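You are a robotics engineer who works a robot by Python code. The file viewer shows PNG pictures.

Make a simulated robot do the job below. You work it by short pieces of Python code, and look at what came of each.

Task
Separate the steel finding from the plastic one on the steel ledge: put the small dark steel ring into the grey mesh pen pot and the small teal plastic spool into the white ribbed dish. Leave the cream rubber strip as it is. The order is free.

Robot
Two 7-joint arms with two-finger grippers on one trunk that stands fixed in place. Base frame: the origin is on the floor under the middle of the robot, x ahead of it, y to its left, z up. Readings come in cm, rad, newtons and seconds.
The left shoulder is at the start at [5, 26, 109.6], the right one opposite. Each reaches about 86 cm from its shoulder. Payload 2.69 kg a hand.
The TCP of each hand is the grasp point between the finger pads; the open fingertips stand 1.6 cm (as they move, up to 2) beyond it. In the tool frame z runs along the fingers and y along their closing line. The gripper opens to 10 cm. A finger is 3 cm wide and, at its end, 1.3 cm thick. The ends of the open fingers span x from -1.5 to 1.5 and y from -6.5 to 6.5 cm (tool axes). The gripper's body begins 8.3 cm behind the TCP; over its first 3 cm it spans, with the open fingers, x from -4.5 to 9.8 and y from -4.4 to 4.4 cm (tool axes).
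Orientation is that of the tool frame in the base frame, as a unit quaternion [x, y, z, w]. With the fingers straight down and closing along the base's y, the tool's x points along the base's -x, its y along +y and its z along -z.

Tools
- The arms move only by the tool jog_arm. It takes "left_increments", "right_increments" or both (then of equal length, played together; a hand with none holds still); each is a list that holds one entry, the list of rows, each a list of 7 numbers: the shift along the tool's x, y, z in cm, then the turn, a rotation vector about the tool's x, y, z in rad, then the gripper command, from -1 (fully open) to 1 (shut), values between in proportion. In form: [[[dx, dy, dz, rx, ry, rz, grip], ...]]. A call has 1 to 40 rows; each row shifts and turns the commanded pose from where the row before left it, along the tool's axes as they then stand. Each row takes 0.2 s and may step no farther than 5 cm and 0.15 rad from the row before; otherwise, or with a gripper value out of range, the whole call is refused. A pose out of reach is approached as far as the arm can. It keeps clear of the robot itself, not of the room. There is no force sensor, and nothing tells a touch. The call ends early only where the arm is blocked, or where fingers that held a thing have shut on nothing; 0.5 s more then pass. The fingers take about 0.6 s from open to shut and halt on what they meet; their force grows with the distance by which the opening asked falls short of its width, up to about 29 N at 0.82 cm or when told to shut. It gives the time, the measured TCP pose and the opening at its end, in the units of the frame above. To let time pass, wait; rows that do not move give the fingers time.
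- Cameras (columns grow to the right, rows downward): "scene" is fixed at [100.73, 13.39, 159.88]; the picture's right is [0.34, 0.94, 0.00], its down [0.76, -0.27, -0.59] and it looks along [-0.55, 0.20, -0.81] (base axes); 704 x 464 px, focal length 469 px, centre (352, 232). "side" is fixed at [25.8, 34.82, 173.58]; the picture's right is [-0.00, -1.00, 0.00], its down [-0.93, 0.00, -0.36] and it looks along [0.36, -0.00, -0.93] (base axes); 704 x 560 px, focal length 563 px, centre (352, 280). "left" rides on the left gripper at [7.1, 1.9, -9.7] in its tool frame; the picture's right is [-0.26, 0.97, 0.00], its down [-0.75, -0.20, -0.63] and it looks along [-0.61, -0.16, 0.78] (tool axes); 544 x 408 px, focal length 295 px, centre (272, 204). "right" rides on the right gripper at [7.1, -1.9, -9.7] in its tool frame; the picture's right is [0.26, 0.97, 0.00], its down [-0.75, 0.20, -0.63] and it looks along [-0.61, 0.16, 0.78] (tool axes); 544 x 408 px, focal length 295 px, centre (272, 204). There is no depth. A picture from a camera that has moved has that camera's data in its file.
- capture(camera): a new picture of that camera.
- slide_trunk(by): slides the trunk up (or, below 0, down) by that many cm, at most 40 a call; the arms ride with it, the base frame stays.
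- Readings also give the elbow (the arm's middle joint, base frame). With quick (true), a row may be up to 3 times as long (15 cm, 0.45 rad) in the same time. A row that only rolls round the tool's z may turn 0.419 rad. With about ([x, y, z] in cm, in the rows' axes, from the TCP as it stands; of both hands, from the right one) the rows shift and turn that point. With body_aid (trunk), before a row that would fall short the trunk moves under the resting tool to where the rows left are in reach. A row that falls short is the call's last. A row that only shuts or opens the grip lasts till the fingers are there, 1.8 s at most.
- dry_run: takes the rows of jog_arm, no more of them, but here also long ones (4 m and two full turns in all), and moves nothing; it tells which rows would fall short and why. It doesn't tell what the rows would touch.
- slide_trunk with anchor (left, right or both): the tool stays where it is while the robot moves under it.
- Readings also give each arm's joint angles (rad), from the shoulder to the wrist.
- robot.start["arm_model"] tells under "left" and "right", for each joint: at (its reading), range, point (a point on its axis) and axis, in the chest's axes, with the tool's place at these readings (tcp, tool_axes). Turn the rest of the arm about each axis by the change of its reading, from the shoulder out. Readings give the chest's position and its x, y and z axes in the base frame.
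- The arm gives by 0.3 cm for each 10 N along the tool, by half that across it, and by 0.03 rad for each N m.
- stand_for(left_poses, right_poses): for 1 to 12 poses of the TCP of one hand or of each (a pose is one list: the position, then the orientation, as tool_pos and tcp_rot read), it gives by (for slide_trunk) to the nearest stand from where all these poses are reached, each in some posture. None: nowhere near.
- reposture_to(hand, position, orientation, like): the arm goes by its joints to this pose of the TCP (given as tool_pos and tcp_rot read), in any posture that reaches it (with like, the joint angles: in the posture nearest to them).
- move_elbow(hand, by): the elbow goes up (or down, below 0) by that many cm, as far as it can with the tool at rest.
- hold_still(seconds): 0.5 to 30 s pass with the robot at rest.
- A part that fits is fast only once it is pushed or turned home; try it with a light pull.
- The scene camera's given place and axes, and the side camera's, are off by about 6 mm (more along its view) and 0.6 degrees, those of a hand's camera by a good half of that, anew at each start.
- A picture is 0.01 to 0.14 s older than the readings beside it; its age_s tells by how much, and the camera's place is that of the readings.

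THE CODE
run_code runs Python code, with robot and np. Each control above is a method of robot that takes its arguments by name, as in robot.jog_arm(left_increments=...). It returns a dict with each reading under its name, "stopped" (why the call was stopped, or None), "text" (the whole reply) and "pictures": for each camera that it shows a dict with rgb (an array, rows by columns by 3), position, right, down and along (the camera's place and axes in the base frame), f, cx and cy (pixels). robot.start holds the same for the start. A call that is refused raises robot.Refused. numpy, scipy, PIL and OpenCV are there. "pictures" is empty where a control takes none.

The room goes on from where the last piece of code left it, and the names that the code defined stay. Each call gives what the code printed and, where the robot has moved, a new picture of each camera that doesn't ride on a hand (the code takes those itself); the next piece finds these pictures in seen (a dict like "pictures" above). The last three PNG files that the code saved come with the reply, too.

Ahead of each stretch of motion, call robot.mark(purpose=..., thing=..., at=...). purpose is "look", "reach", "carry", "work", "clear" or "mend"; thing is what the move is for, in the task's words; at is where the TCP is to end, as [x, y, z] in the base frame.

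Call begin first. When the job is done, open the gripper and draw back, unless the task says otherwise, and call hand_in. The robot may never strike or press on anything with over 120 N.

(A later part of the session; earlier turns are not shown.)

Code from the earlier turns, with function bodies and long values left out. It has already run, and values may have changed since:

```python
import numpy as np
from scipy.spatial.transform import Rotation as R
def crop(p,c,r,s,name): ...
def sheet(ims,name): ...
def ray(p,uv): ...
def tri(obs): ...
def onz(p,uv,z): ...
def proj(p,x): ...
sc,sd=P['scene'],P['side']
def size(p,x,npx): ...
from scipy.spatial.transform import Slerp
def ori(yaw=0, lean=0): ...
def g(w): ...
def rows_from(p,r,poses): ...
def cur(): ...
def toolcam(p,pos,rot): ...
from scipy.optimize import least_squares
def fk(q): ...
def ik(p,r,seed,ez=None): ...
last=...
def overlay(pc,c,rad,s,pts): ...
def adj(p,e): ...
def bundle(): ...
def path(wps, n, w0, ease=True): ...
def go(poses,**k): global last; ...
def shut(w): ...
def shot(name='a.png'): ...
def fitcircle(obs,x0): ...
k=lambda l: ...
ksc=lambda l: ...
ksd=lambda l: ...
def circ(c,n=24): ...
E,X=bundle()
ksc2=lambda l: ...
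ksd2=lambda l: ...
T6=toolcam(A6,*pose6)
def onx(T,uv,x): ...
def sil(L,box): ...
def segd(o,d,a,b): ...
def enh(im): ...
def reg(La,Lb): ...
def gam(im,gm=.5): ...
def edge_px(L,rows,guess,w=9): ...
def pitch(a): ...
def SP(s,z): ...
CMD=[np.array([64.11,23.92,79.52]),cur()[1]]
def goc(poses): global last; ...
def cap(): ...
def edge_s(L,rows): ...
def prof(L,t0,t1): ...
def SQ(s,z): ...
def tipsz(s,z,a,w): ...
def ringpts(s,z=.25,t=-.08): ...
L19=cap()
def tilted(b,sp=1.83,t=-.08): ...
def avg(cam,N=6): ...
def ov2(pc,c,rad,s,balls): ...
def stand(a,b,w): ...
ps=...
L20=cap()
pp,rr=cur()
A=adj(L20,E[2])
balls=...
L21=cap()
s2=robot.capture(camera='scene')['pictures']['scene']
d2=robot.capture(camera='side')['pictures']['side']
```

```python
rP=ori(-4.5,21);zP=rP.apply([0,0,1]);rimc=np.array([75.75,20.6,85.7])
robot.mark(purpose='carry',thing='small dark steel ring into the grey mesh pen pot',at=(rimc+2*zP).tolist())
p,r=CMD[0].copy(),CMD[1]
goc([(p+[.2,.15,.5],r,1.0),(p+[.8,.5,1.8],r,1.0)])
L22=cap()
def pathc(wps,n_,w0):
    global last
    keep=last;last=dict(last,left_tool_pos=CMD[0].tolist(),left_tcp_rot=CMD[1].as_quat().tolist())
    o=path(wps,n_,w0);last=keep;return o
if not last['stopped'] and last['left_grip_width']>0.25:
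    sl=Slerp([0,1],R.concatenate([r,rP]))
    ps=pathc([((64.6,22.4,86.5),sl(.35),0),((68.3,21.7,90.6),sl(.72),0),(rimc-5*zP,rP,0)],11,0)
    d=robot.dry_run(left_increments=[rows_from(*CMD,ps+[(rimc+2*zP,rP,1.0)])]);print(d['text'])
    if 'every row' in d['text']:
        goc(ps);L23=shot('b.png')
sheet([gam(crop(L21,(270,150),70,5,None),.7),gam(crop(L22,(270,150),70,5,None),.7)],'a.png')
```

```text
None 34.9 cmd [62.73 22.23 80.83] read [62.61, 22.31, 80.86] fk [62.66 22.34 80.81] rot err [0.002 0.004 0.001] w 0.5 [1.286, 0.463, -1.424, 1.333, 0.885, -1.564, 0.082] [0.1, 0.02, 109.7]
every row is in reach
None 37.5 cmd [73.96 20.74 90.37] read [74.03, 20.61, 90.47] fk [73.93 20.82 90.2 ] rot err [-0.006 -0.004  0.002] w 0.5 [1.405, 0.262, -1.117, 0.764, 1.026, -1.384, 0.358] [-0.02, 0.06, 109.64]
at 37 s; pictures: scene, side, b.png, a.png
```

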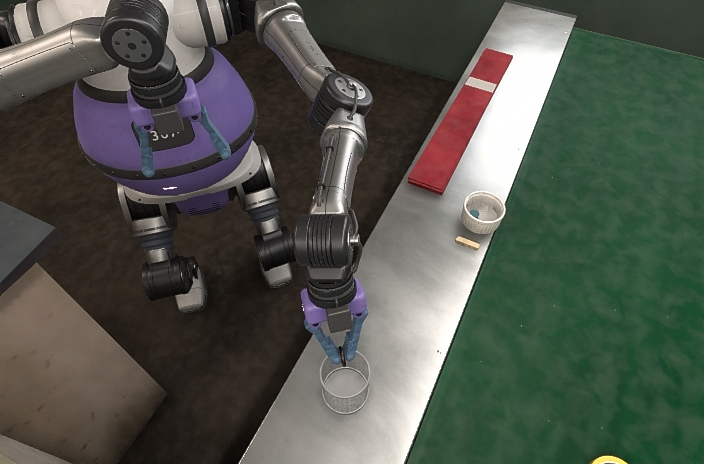

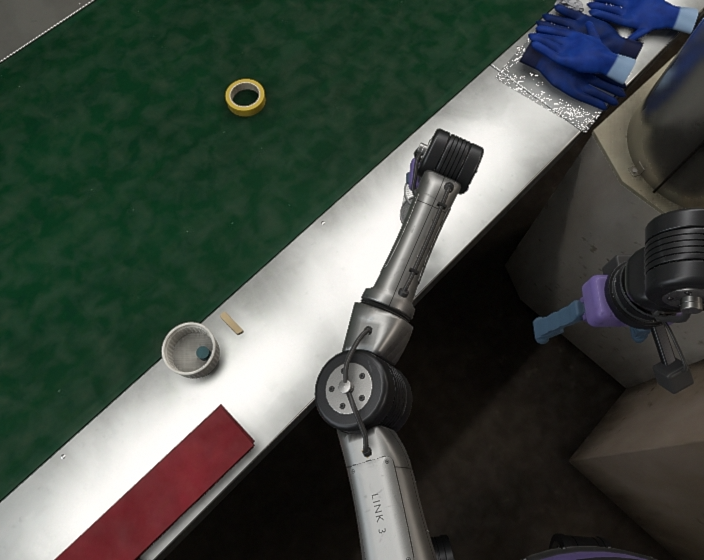

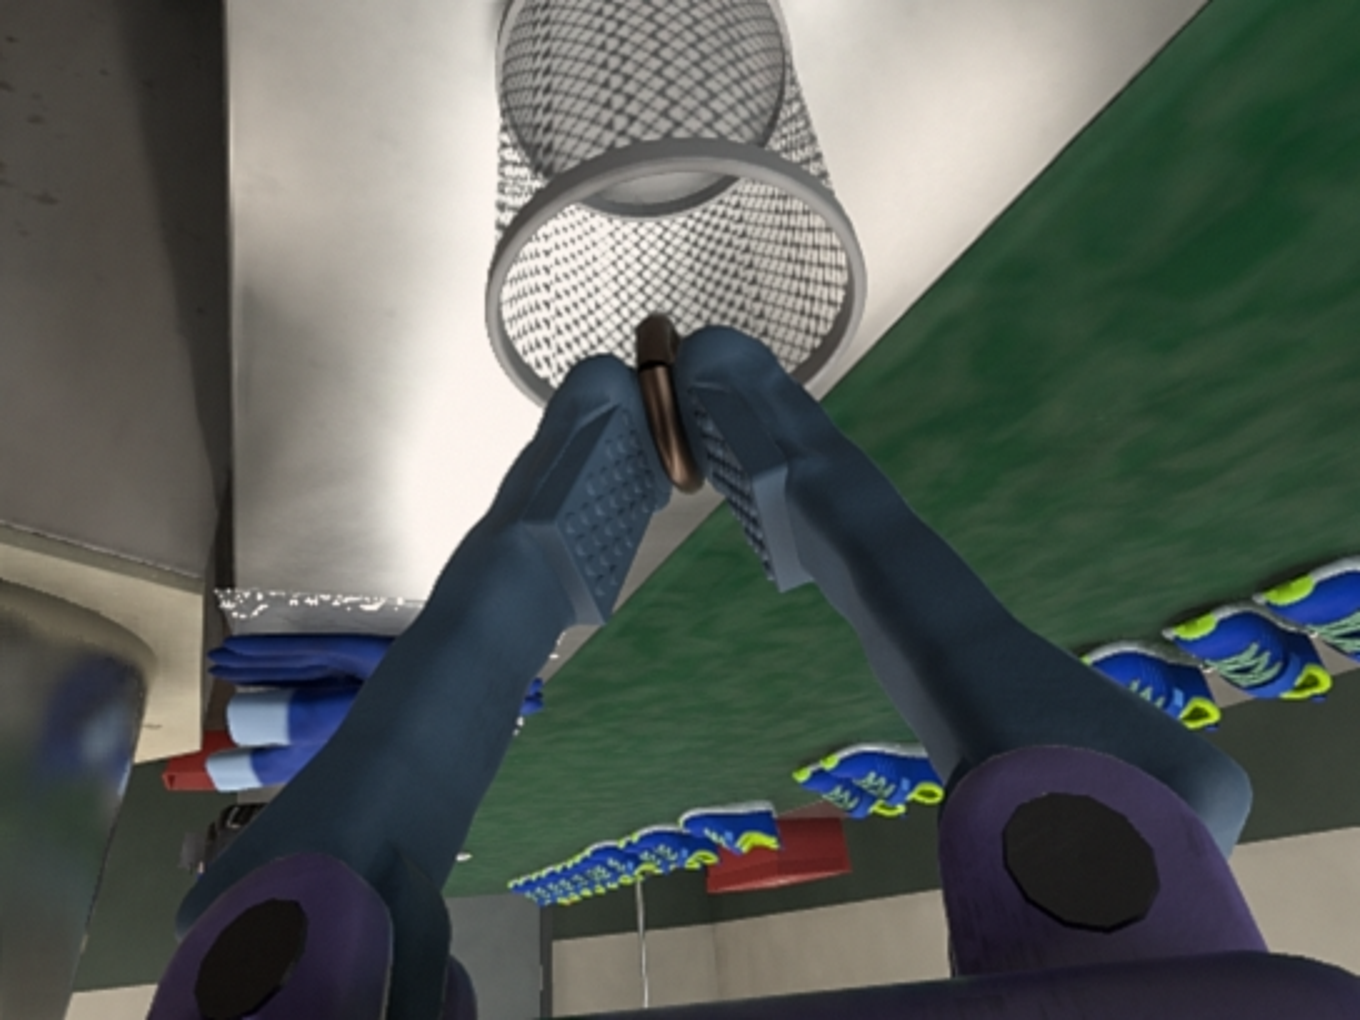

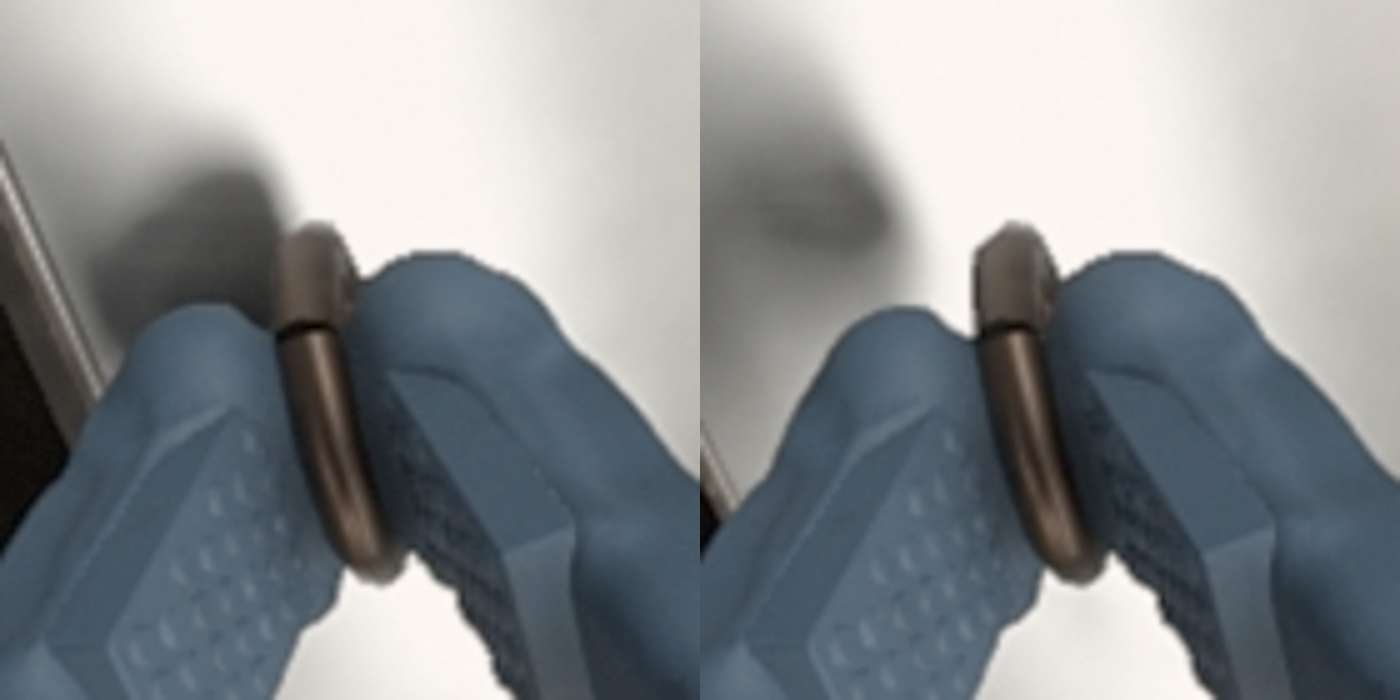

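```python
A=adj(L23,E[2]);pp,rr=cur()
uvs=k([(494,310),(515,252),(570,200),(640,170),(700,163),(770,175),(830,215),(859,275),(845,335),(815,380),(510,362),(540,398)])
for z in (85.5,85.7,85.9):
    q=np.array([onz(A,uv,z) for uv in uvs])[:,:2]
    s=least_squares(lambda x:np.linalg.norm(q-x[:2],axis=1)-x[2],[76,20.6,3.9]);print(z,s.x.round(2),np.abs(s.fun).max().round(2))
for uv in [(850,440),(925,525),(1025,625),(480,520),(440,575),(400,660),(325,730)]:print(uv,onx(T6,np.array(uv)/2.5,1.0))
```

```text
85.5 [76.05 20.74  3.95] 0.07
85.7 [75.85 20.79  3.88] 0.07
85.9 [75.65 20.84  3.81] 0.07
(850, 440) [ 1.    2.62 -1.68]
(925, 525) [ 1.    3.11 -3.54]
(1025, 625) [ 1.    3.61 -5.11]
(480, 520) [ 1.   -2.61 -1.66]
(440, 575) [ 1.   -2.94 -2.69]
(400, 660) [ 1.   -3.06 -4.09]
(325, 730) [ 1.   -3.7  -4.93]
at 37 s; pictures: none, as the robot has not moved
```

```python
rimc=np.array([75.78,20.9,85.7])
robot.mark(purpose='carry',thing='small dark steel ring into the grey mesh pen pot',at=(rimc+2.3*zP).tolist())
goc([(rimc+d*zP,rP,1.0) for d in (-4.3,-2.8,-1.0,0.7,1.8,2.3)])
L24=shot('a.png')
if not last['stopped']:
    robot.mark(purpose='clear',thing='small dark steel ring',at=(rimc-12*zP).tolist())
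    goc([(CMD[0],rP,g(1.25))])
    L25=shot('b.png')
```

```text
None 39.1 cmd [76.6  20.84 83.55] read [76.55, 20.7, 83.66] fk [76.49 20.87 83.4 ] rot err [-0.005 -0.004 -0.   ] w 0.5 [1.386, 0.075, -1.096, 0.337, 1.018, -1.178, 0.159] [-0.02, 0.06, 109.64]
None 39.6 cmd [76.6  20.84 83.55] read [76.56, 20.71, 83.62] fk [76.5  20.89 83.32] rot err [-0.005 -0.004 -0.   ] w 1.28 [1.386, 0.073, -1.096, 0.332, 1.018, -1.176, 0.157] [-0.02, 0.06, 109.64]
at 40 s; pictures: scene, side, a.png, b.png
```

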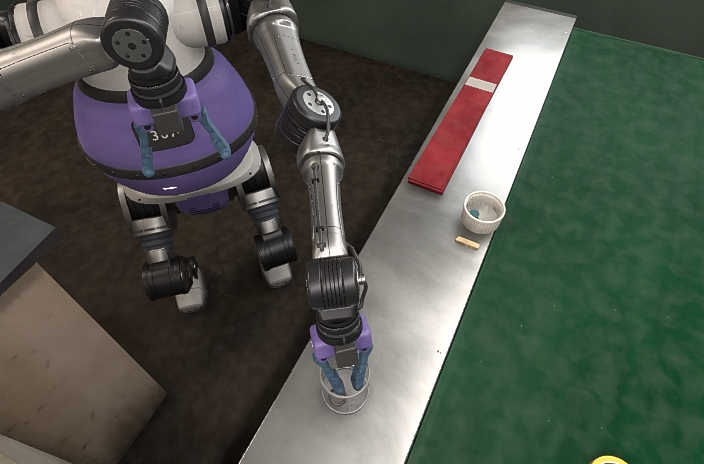

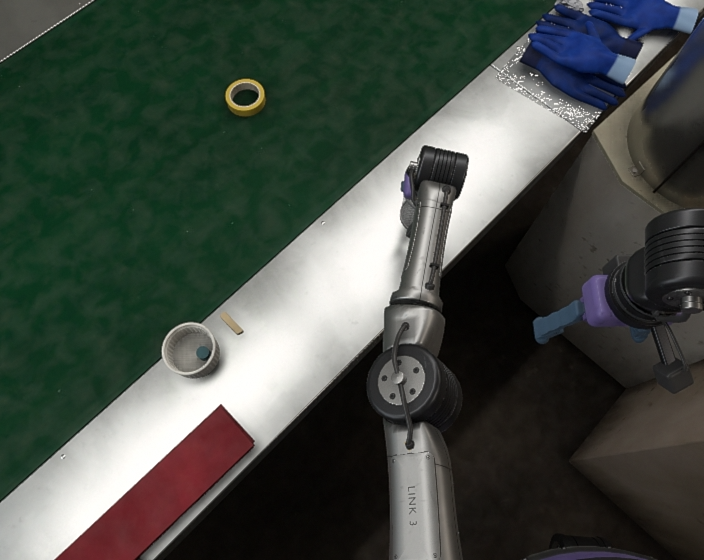

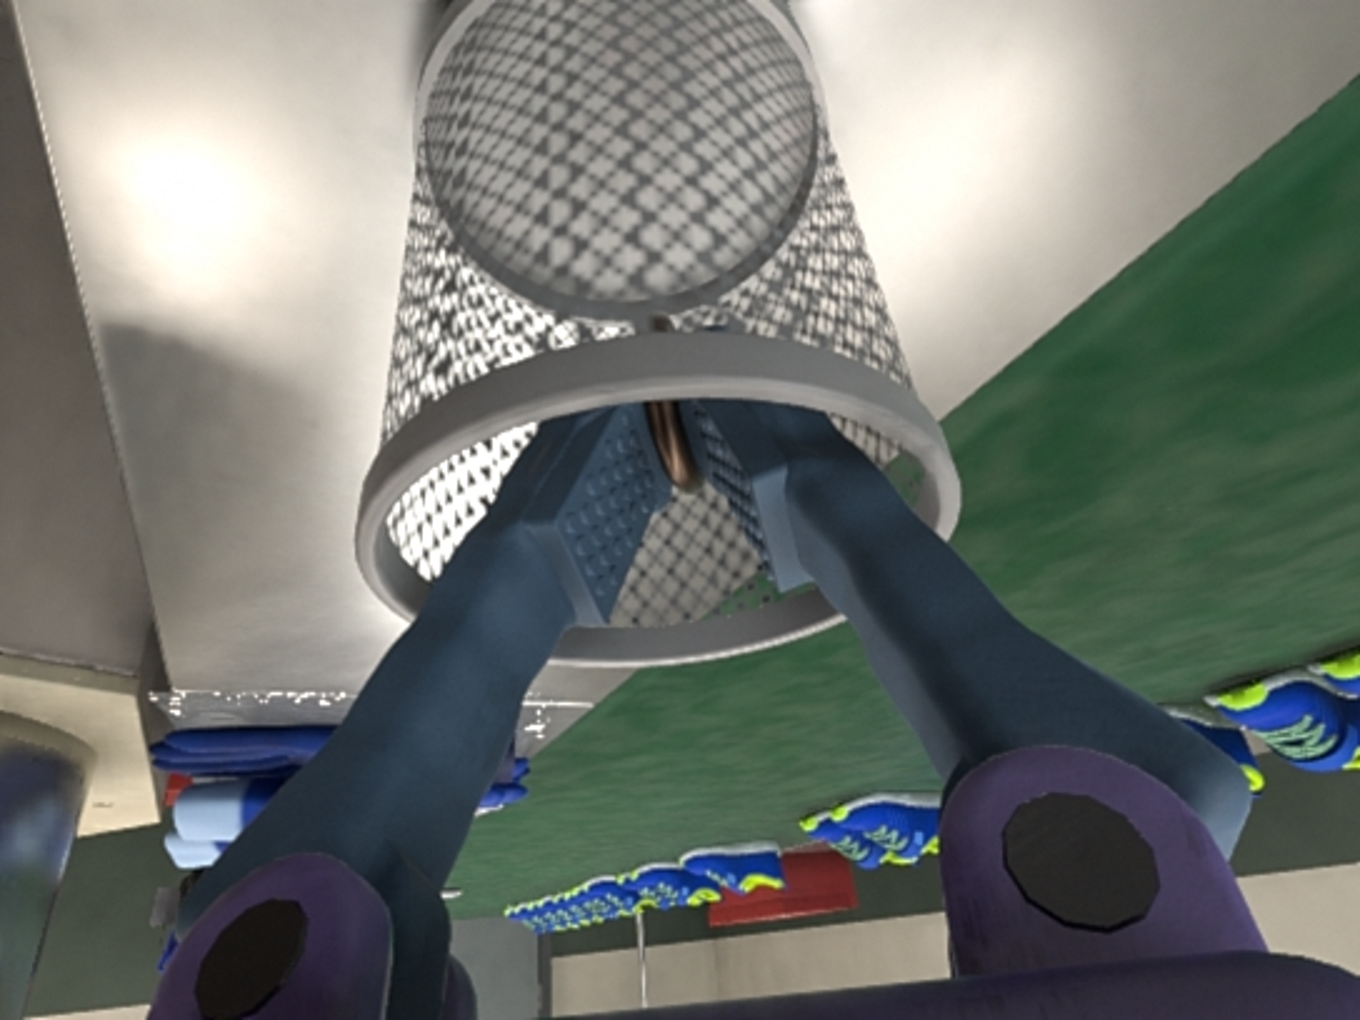

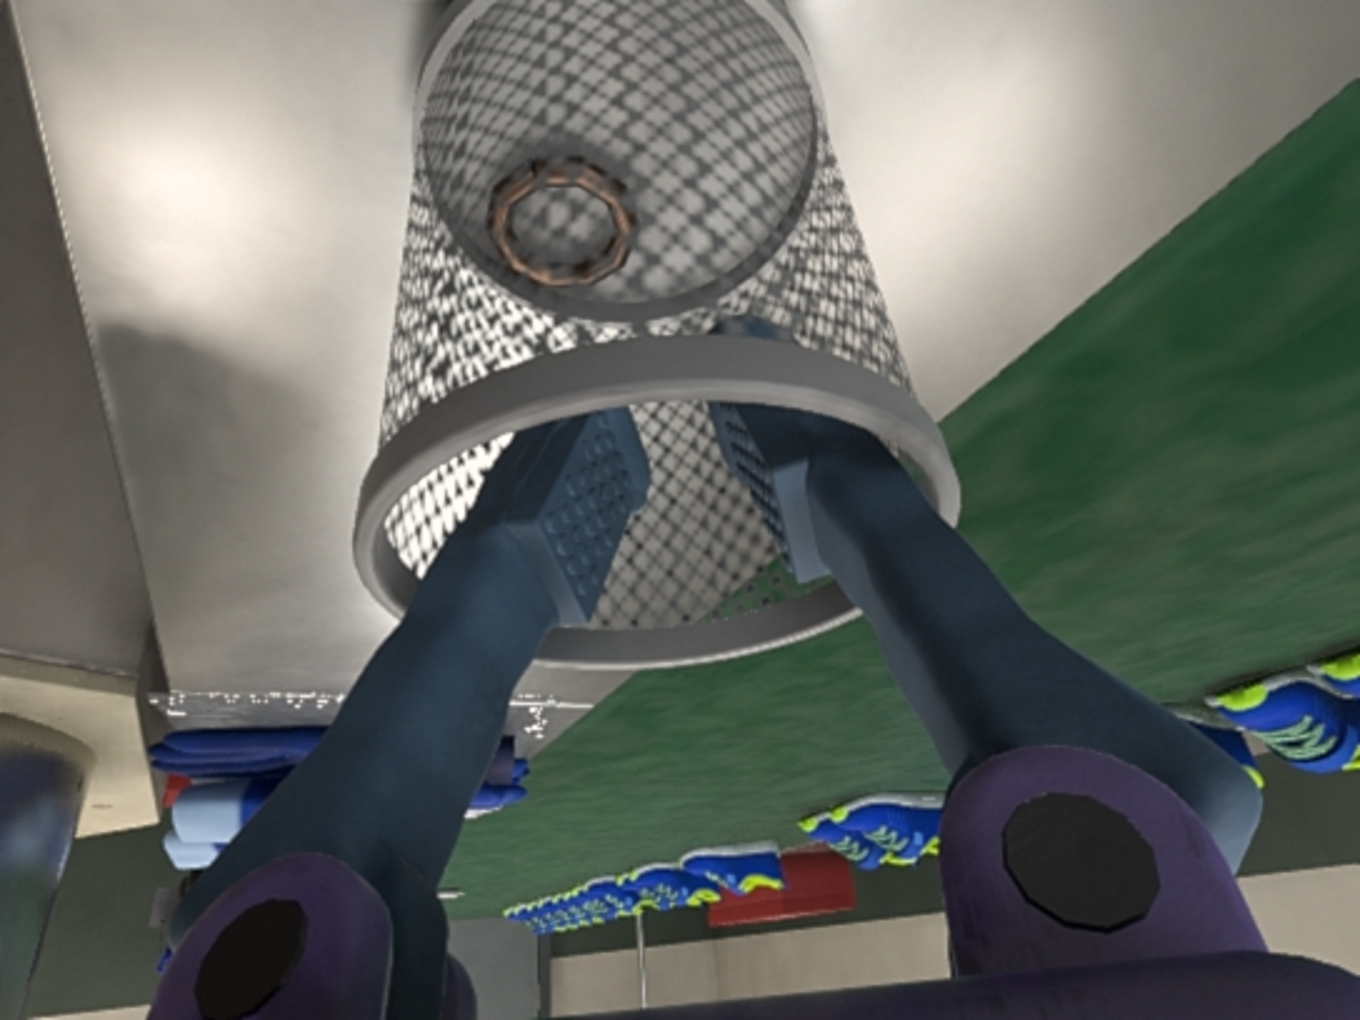

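```python
end=rimc-15*zP+[-3.5,1,0]
robot.mark(purpose='clear',thing='grey mesh pen pot',at=end.tolist())
goc([(rimc+d*zP+np.array([-3.5,1,0])*b,rP,g(w)) for d,b,w in ((1.5,0,1.25),(-.3,0,1.25),(-2.8,0,1.25),(-5.8,0,1.25),(-9,.15,5),(-12,.5,10),(-14,.83,10),(-15,1,10))])
s2=robot.capture(camera='scene')['pictures']['scene'];d2=robot.capture(camera='side')['pictures']['side']
sheet([crop(sc,(345,365),60,6,None),crop(s2,(345,365),60,6,None)],'a.png')
sheet([crop(sd,(220,355),70,5,None),crop(d2,(220,355),70,5,None)],'b.png')
```

```text
None 41.8 cmd [66.92 22.32 99.7 ] read [66.91, 22.25, 99.9] fk [66.69 22.32 99.69] rot err [-0.007 -0.01  -0.002] w 9.95 [1.457, 0.487, -1.065, 1.243, 1.1, -1.649, 0.552] [0.03, 0.12, 109.57]
at 42 s; pictures: scene, side, a.png, b.png
```

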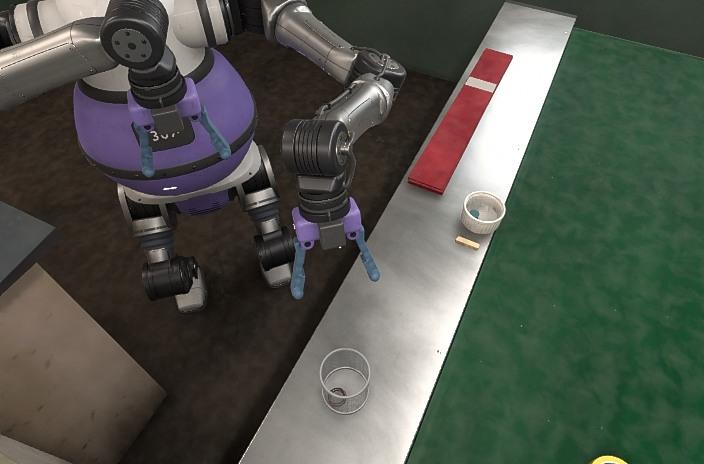

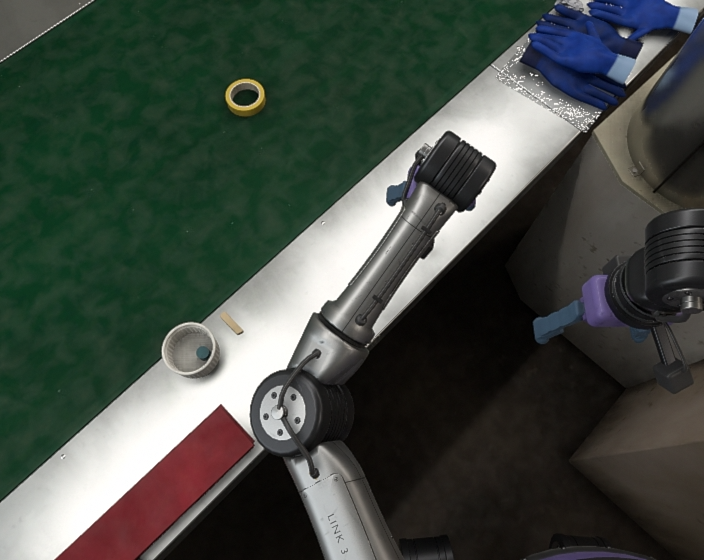

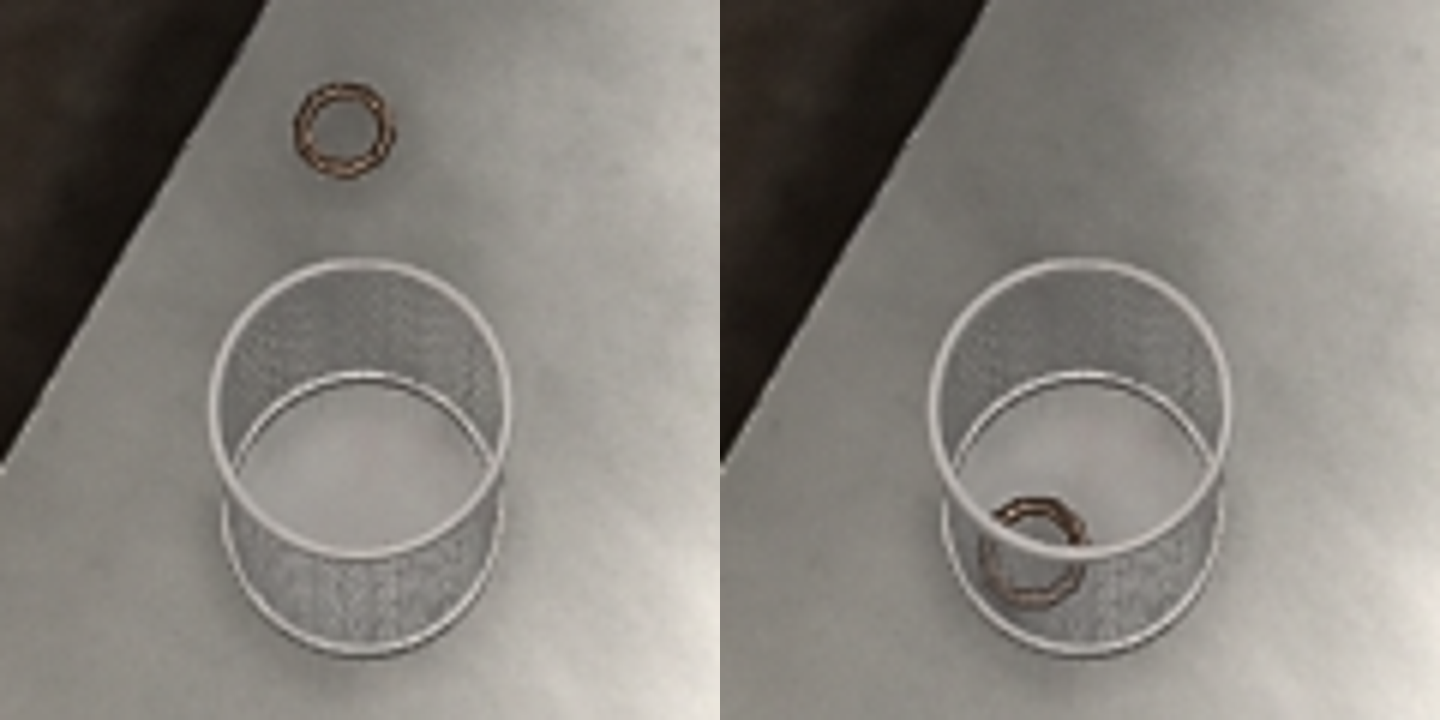

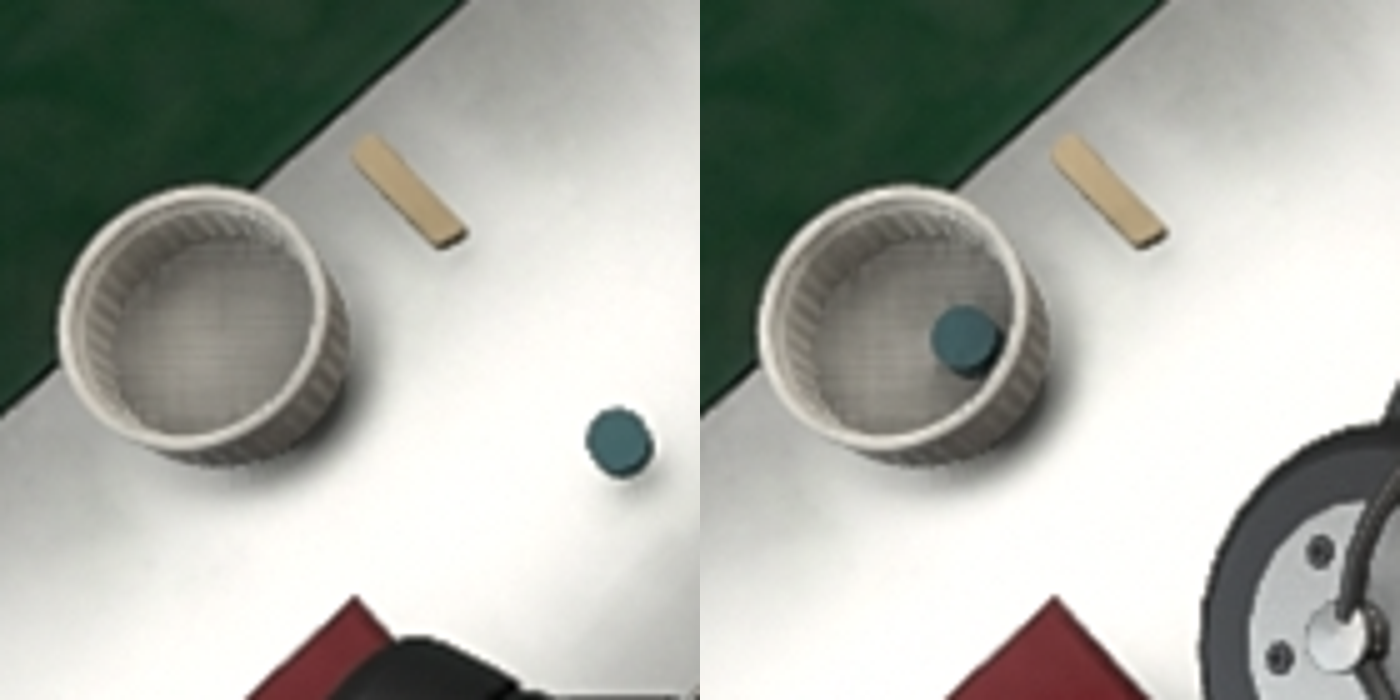

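Request:
hand_in()

```text
Handed in.
```

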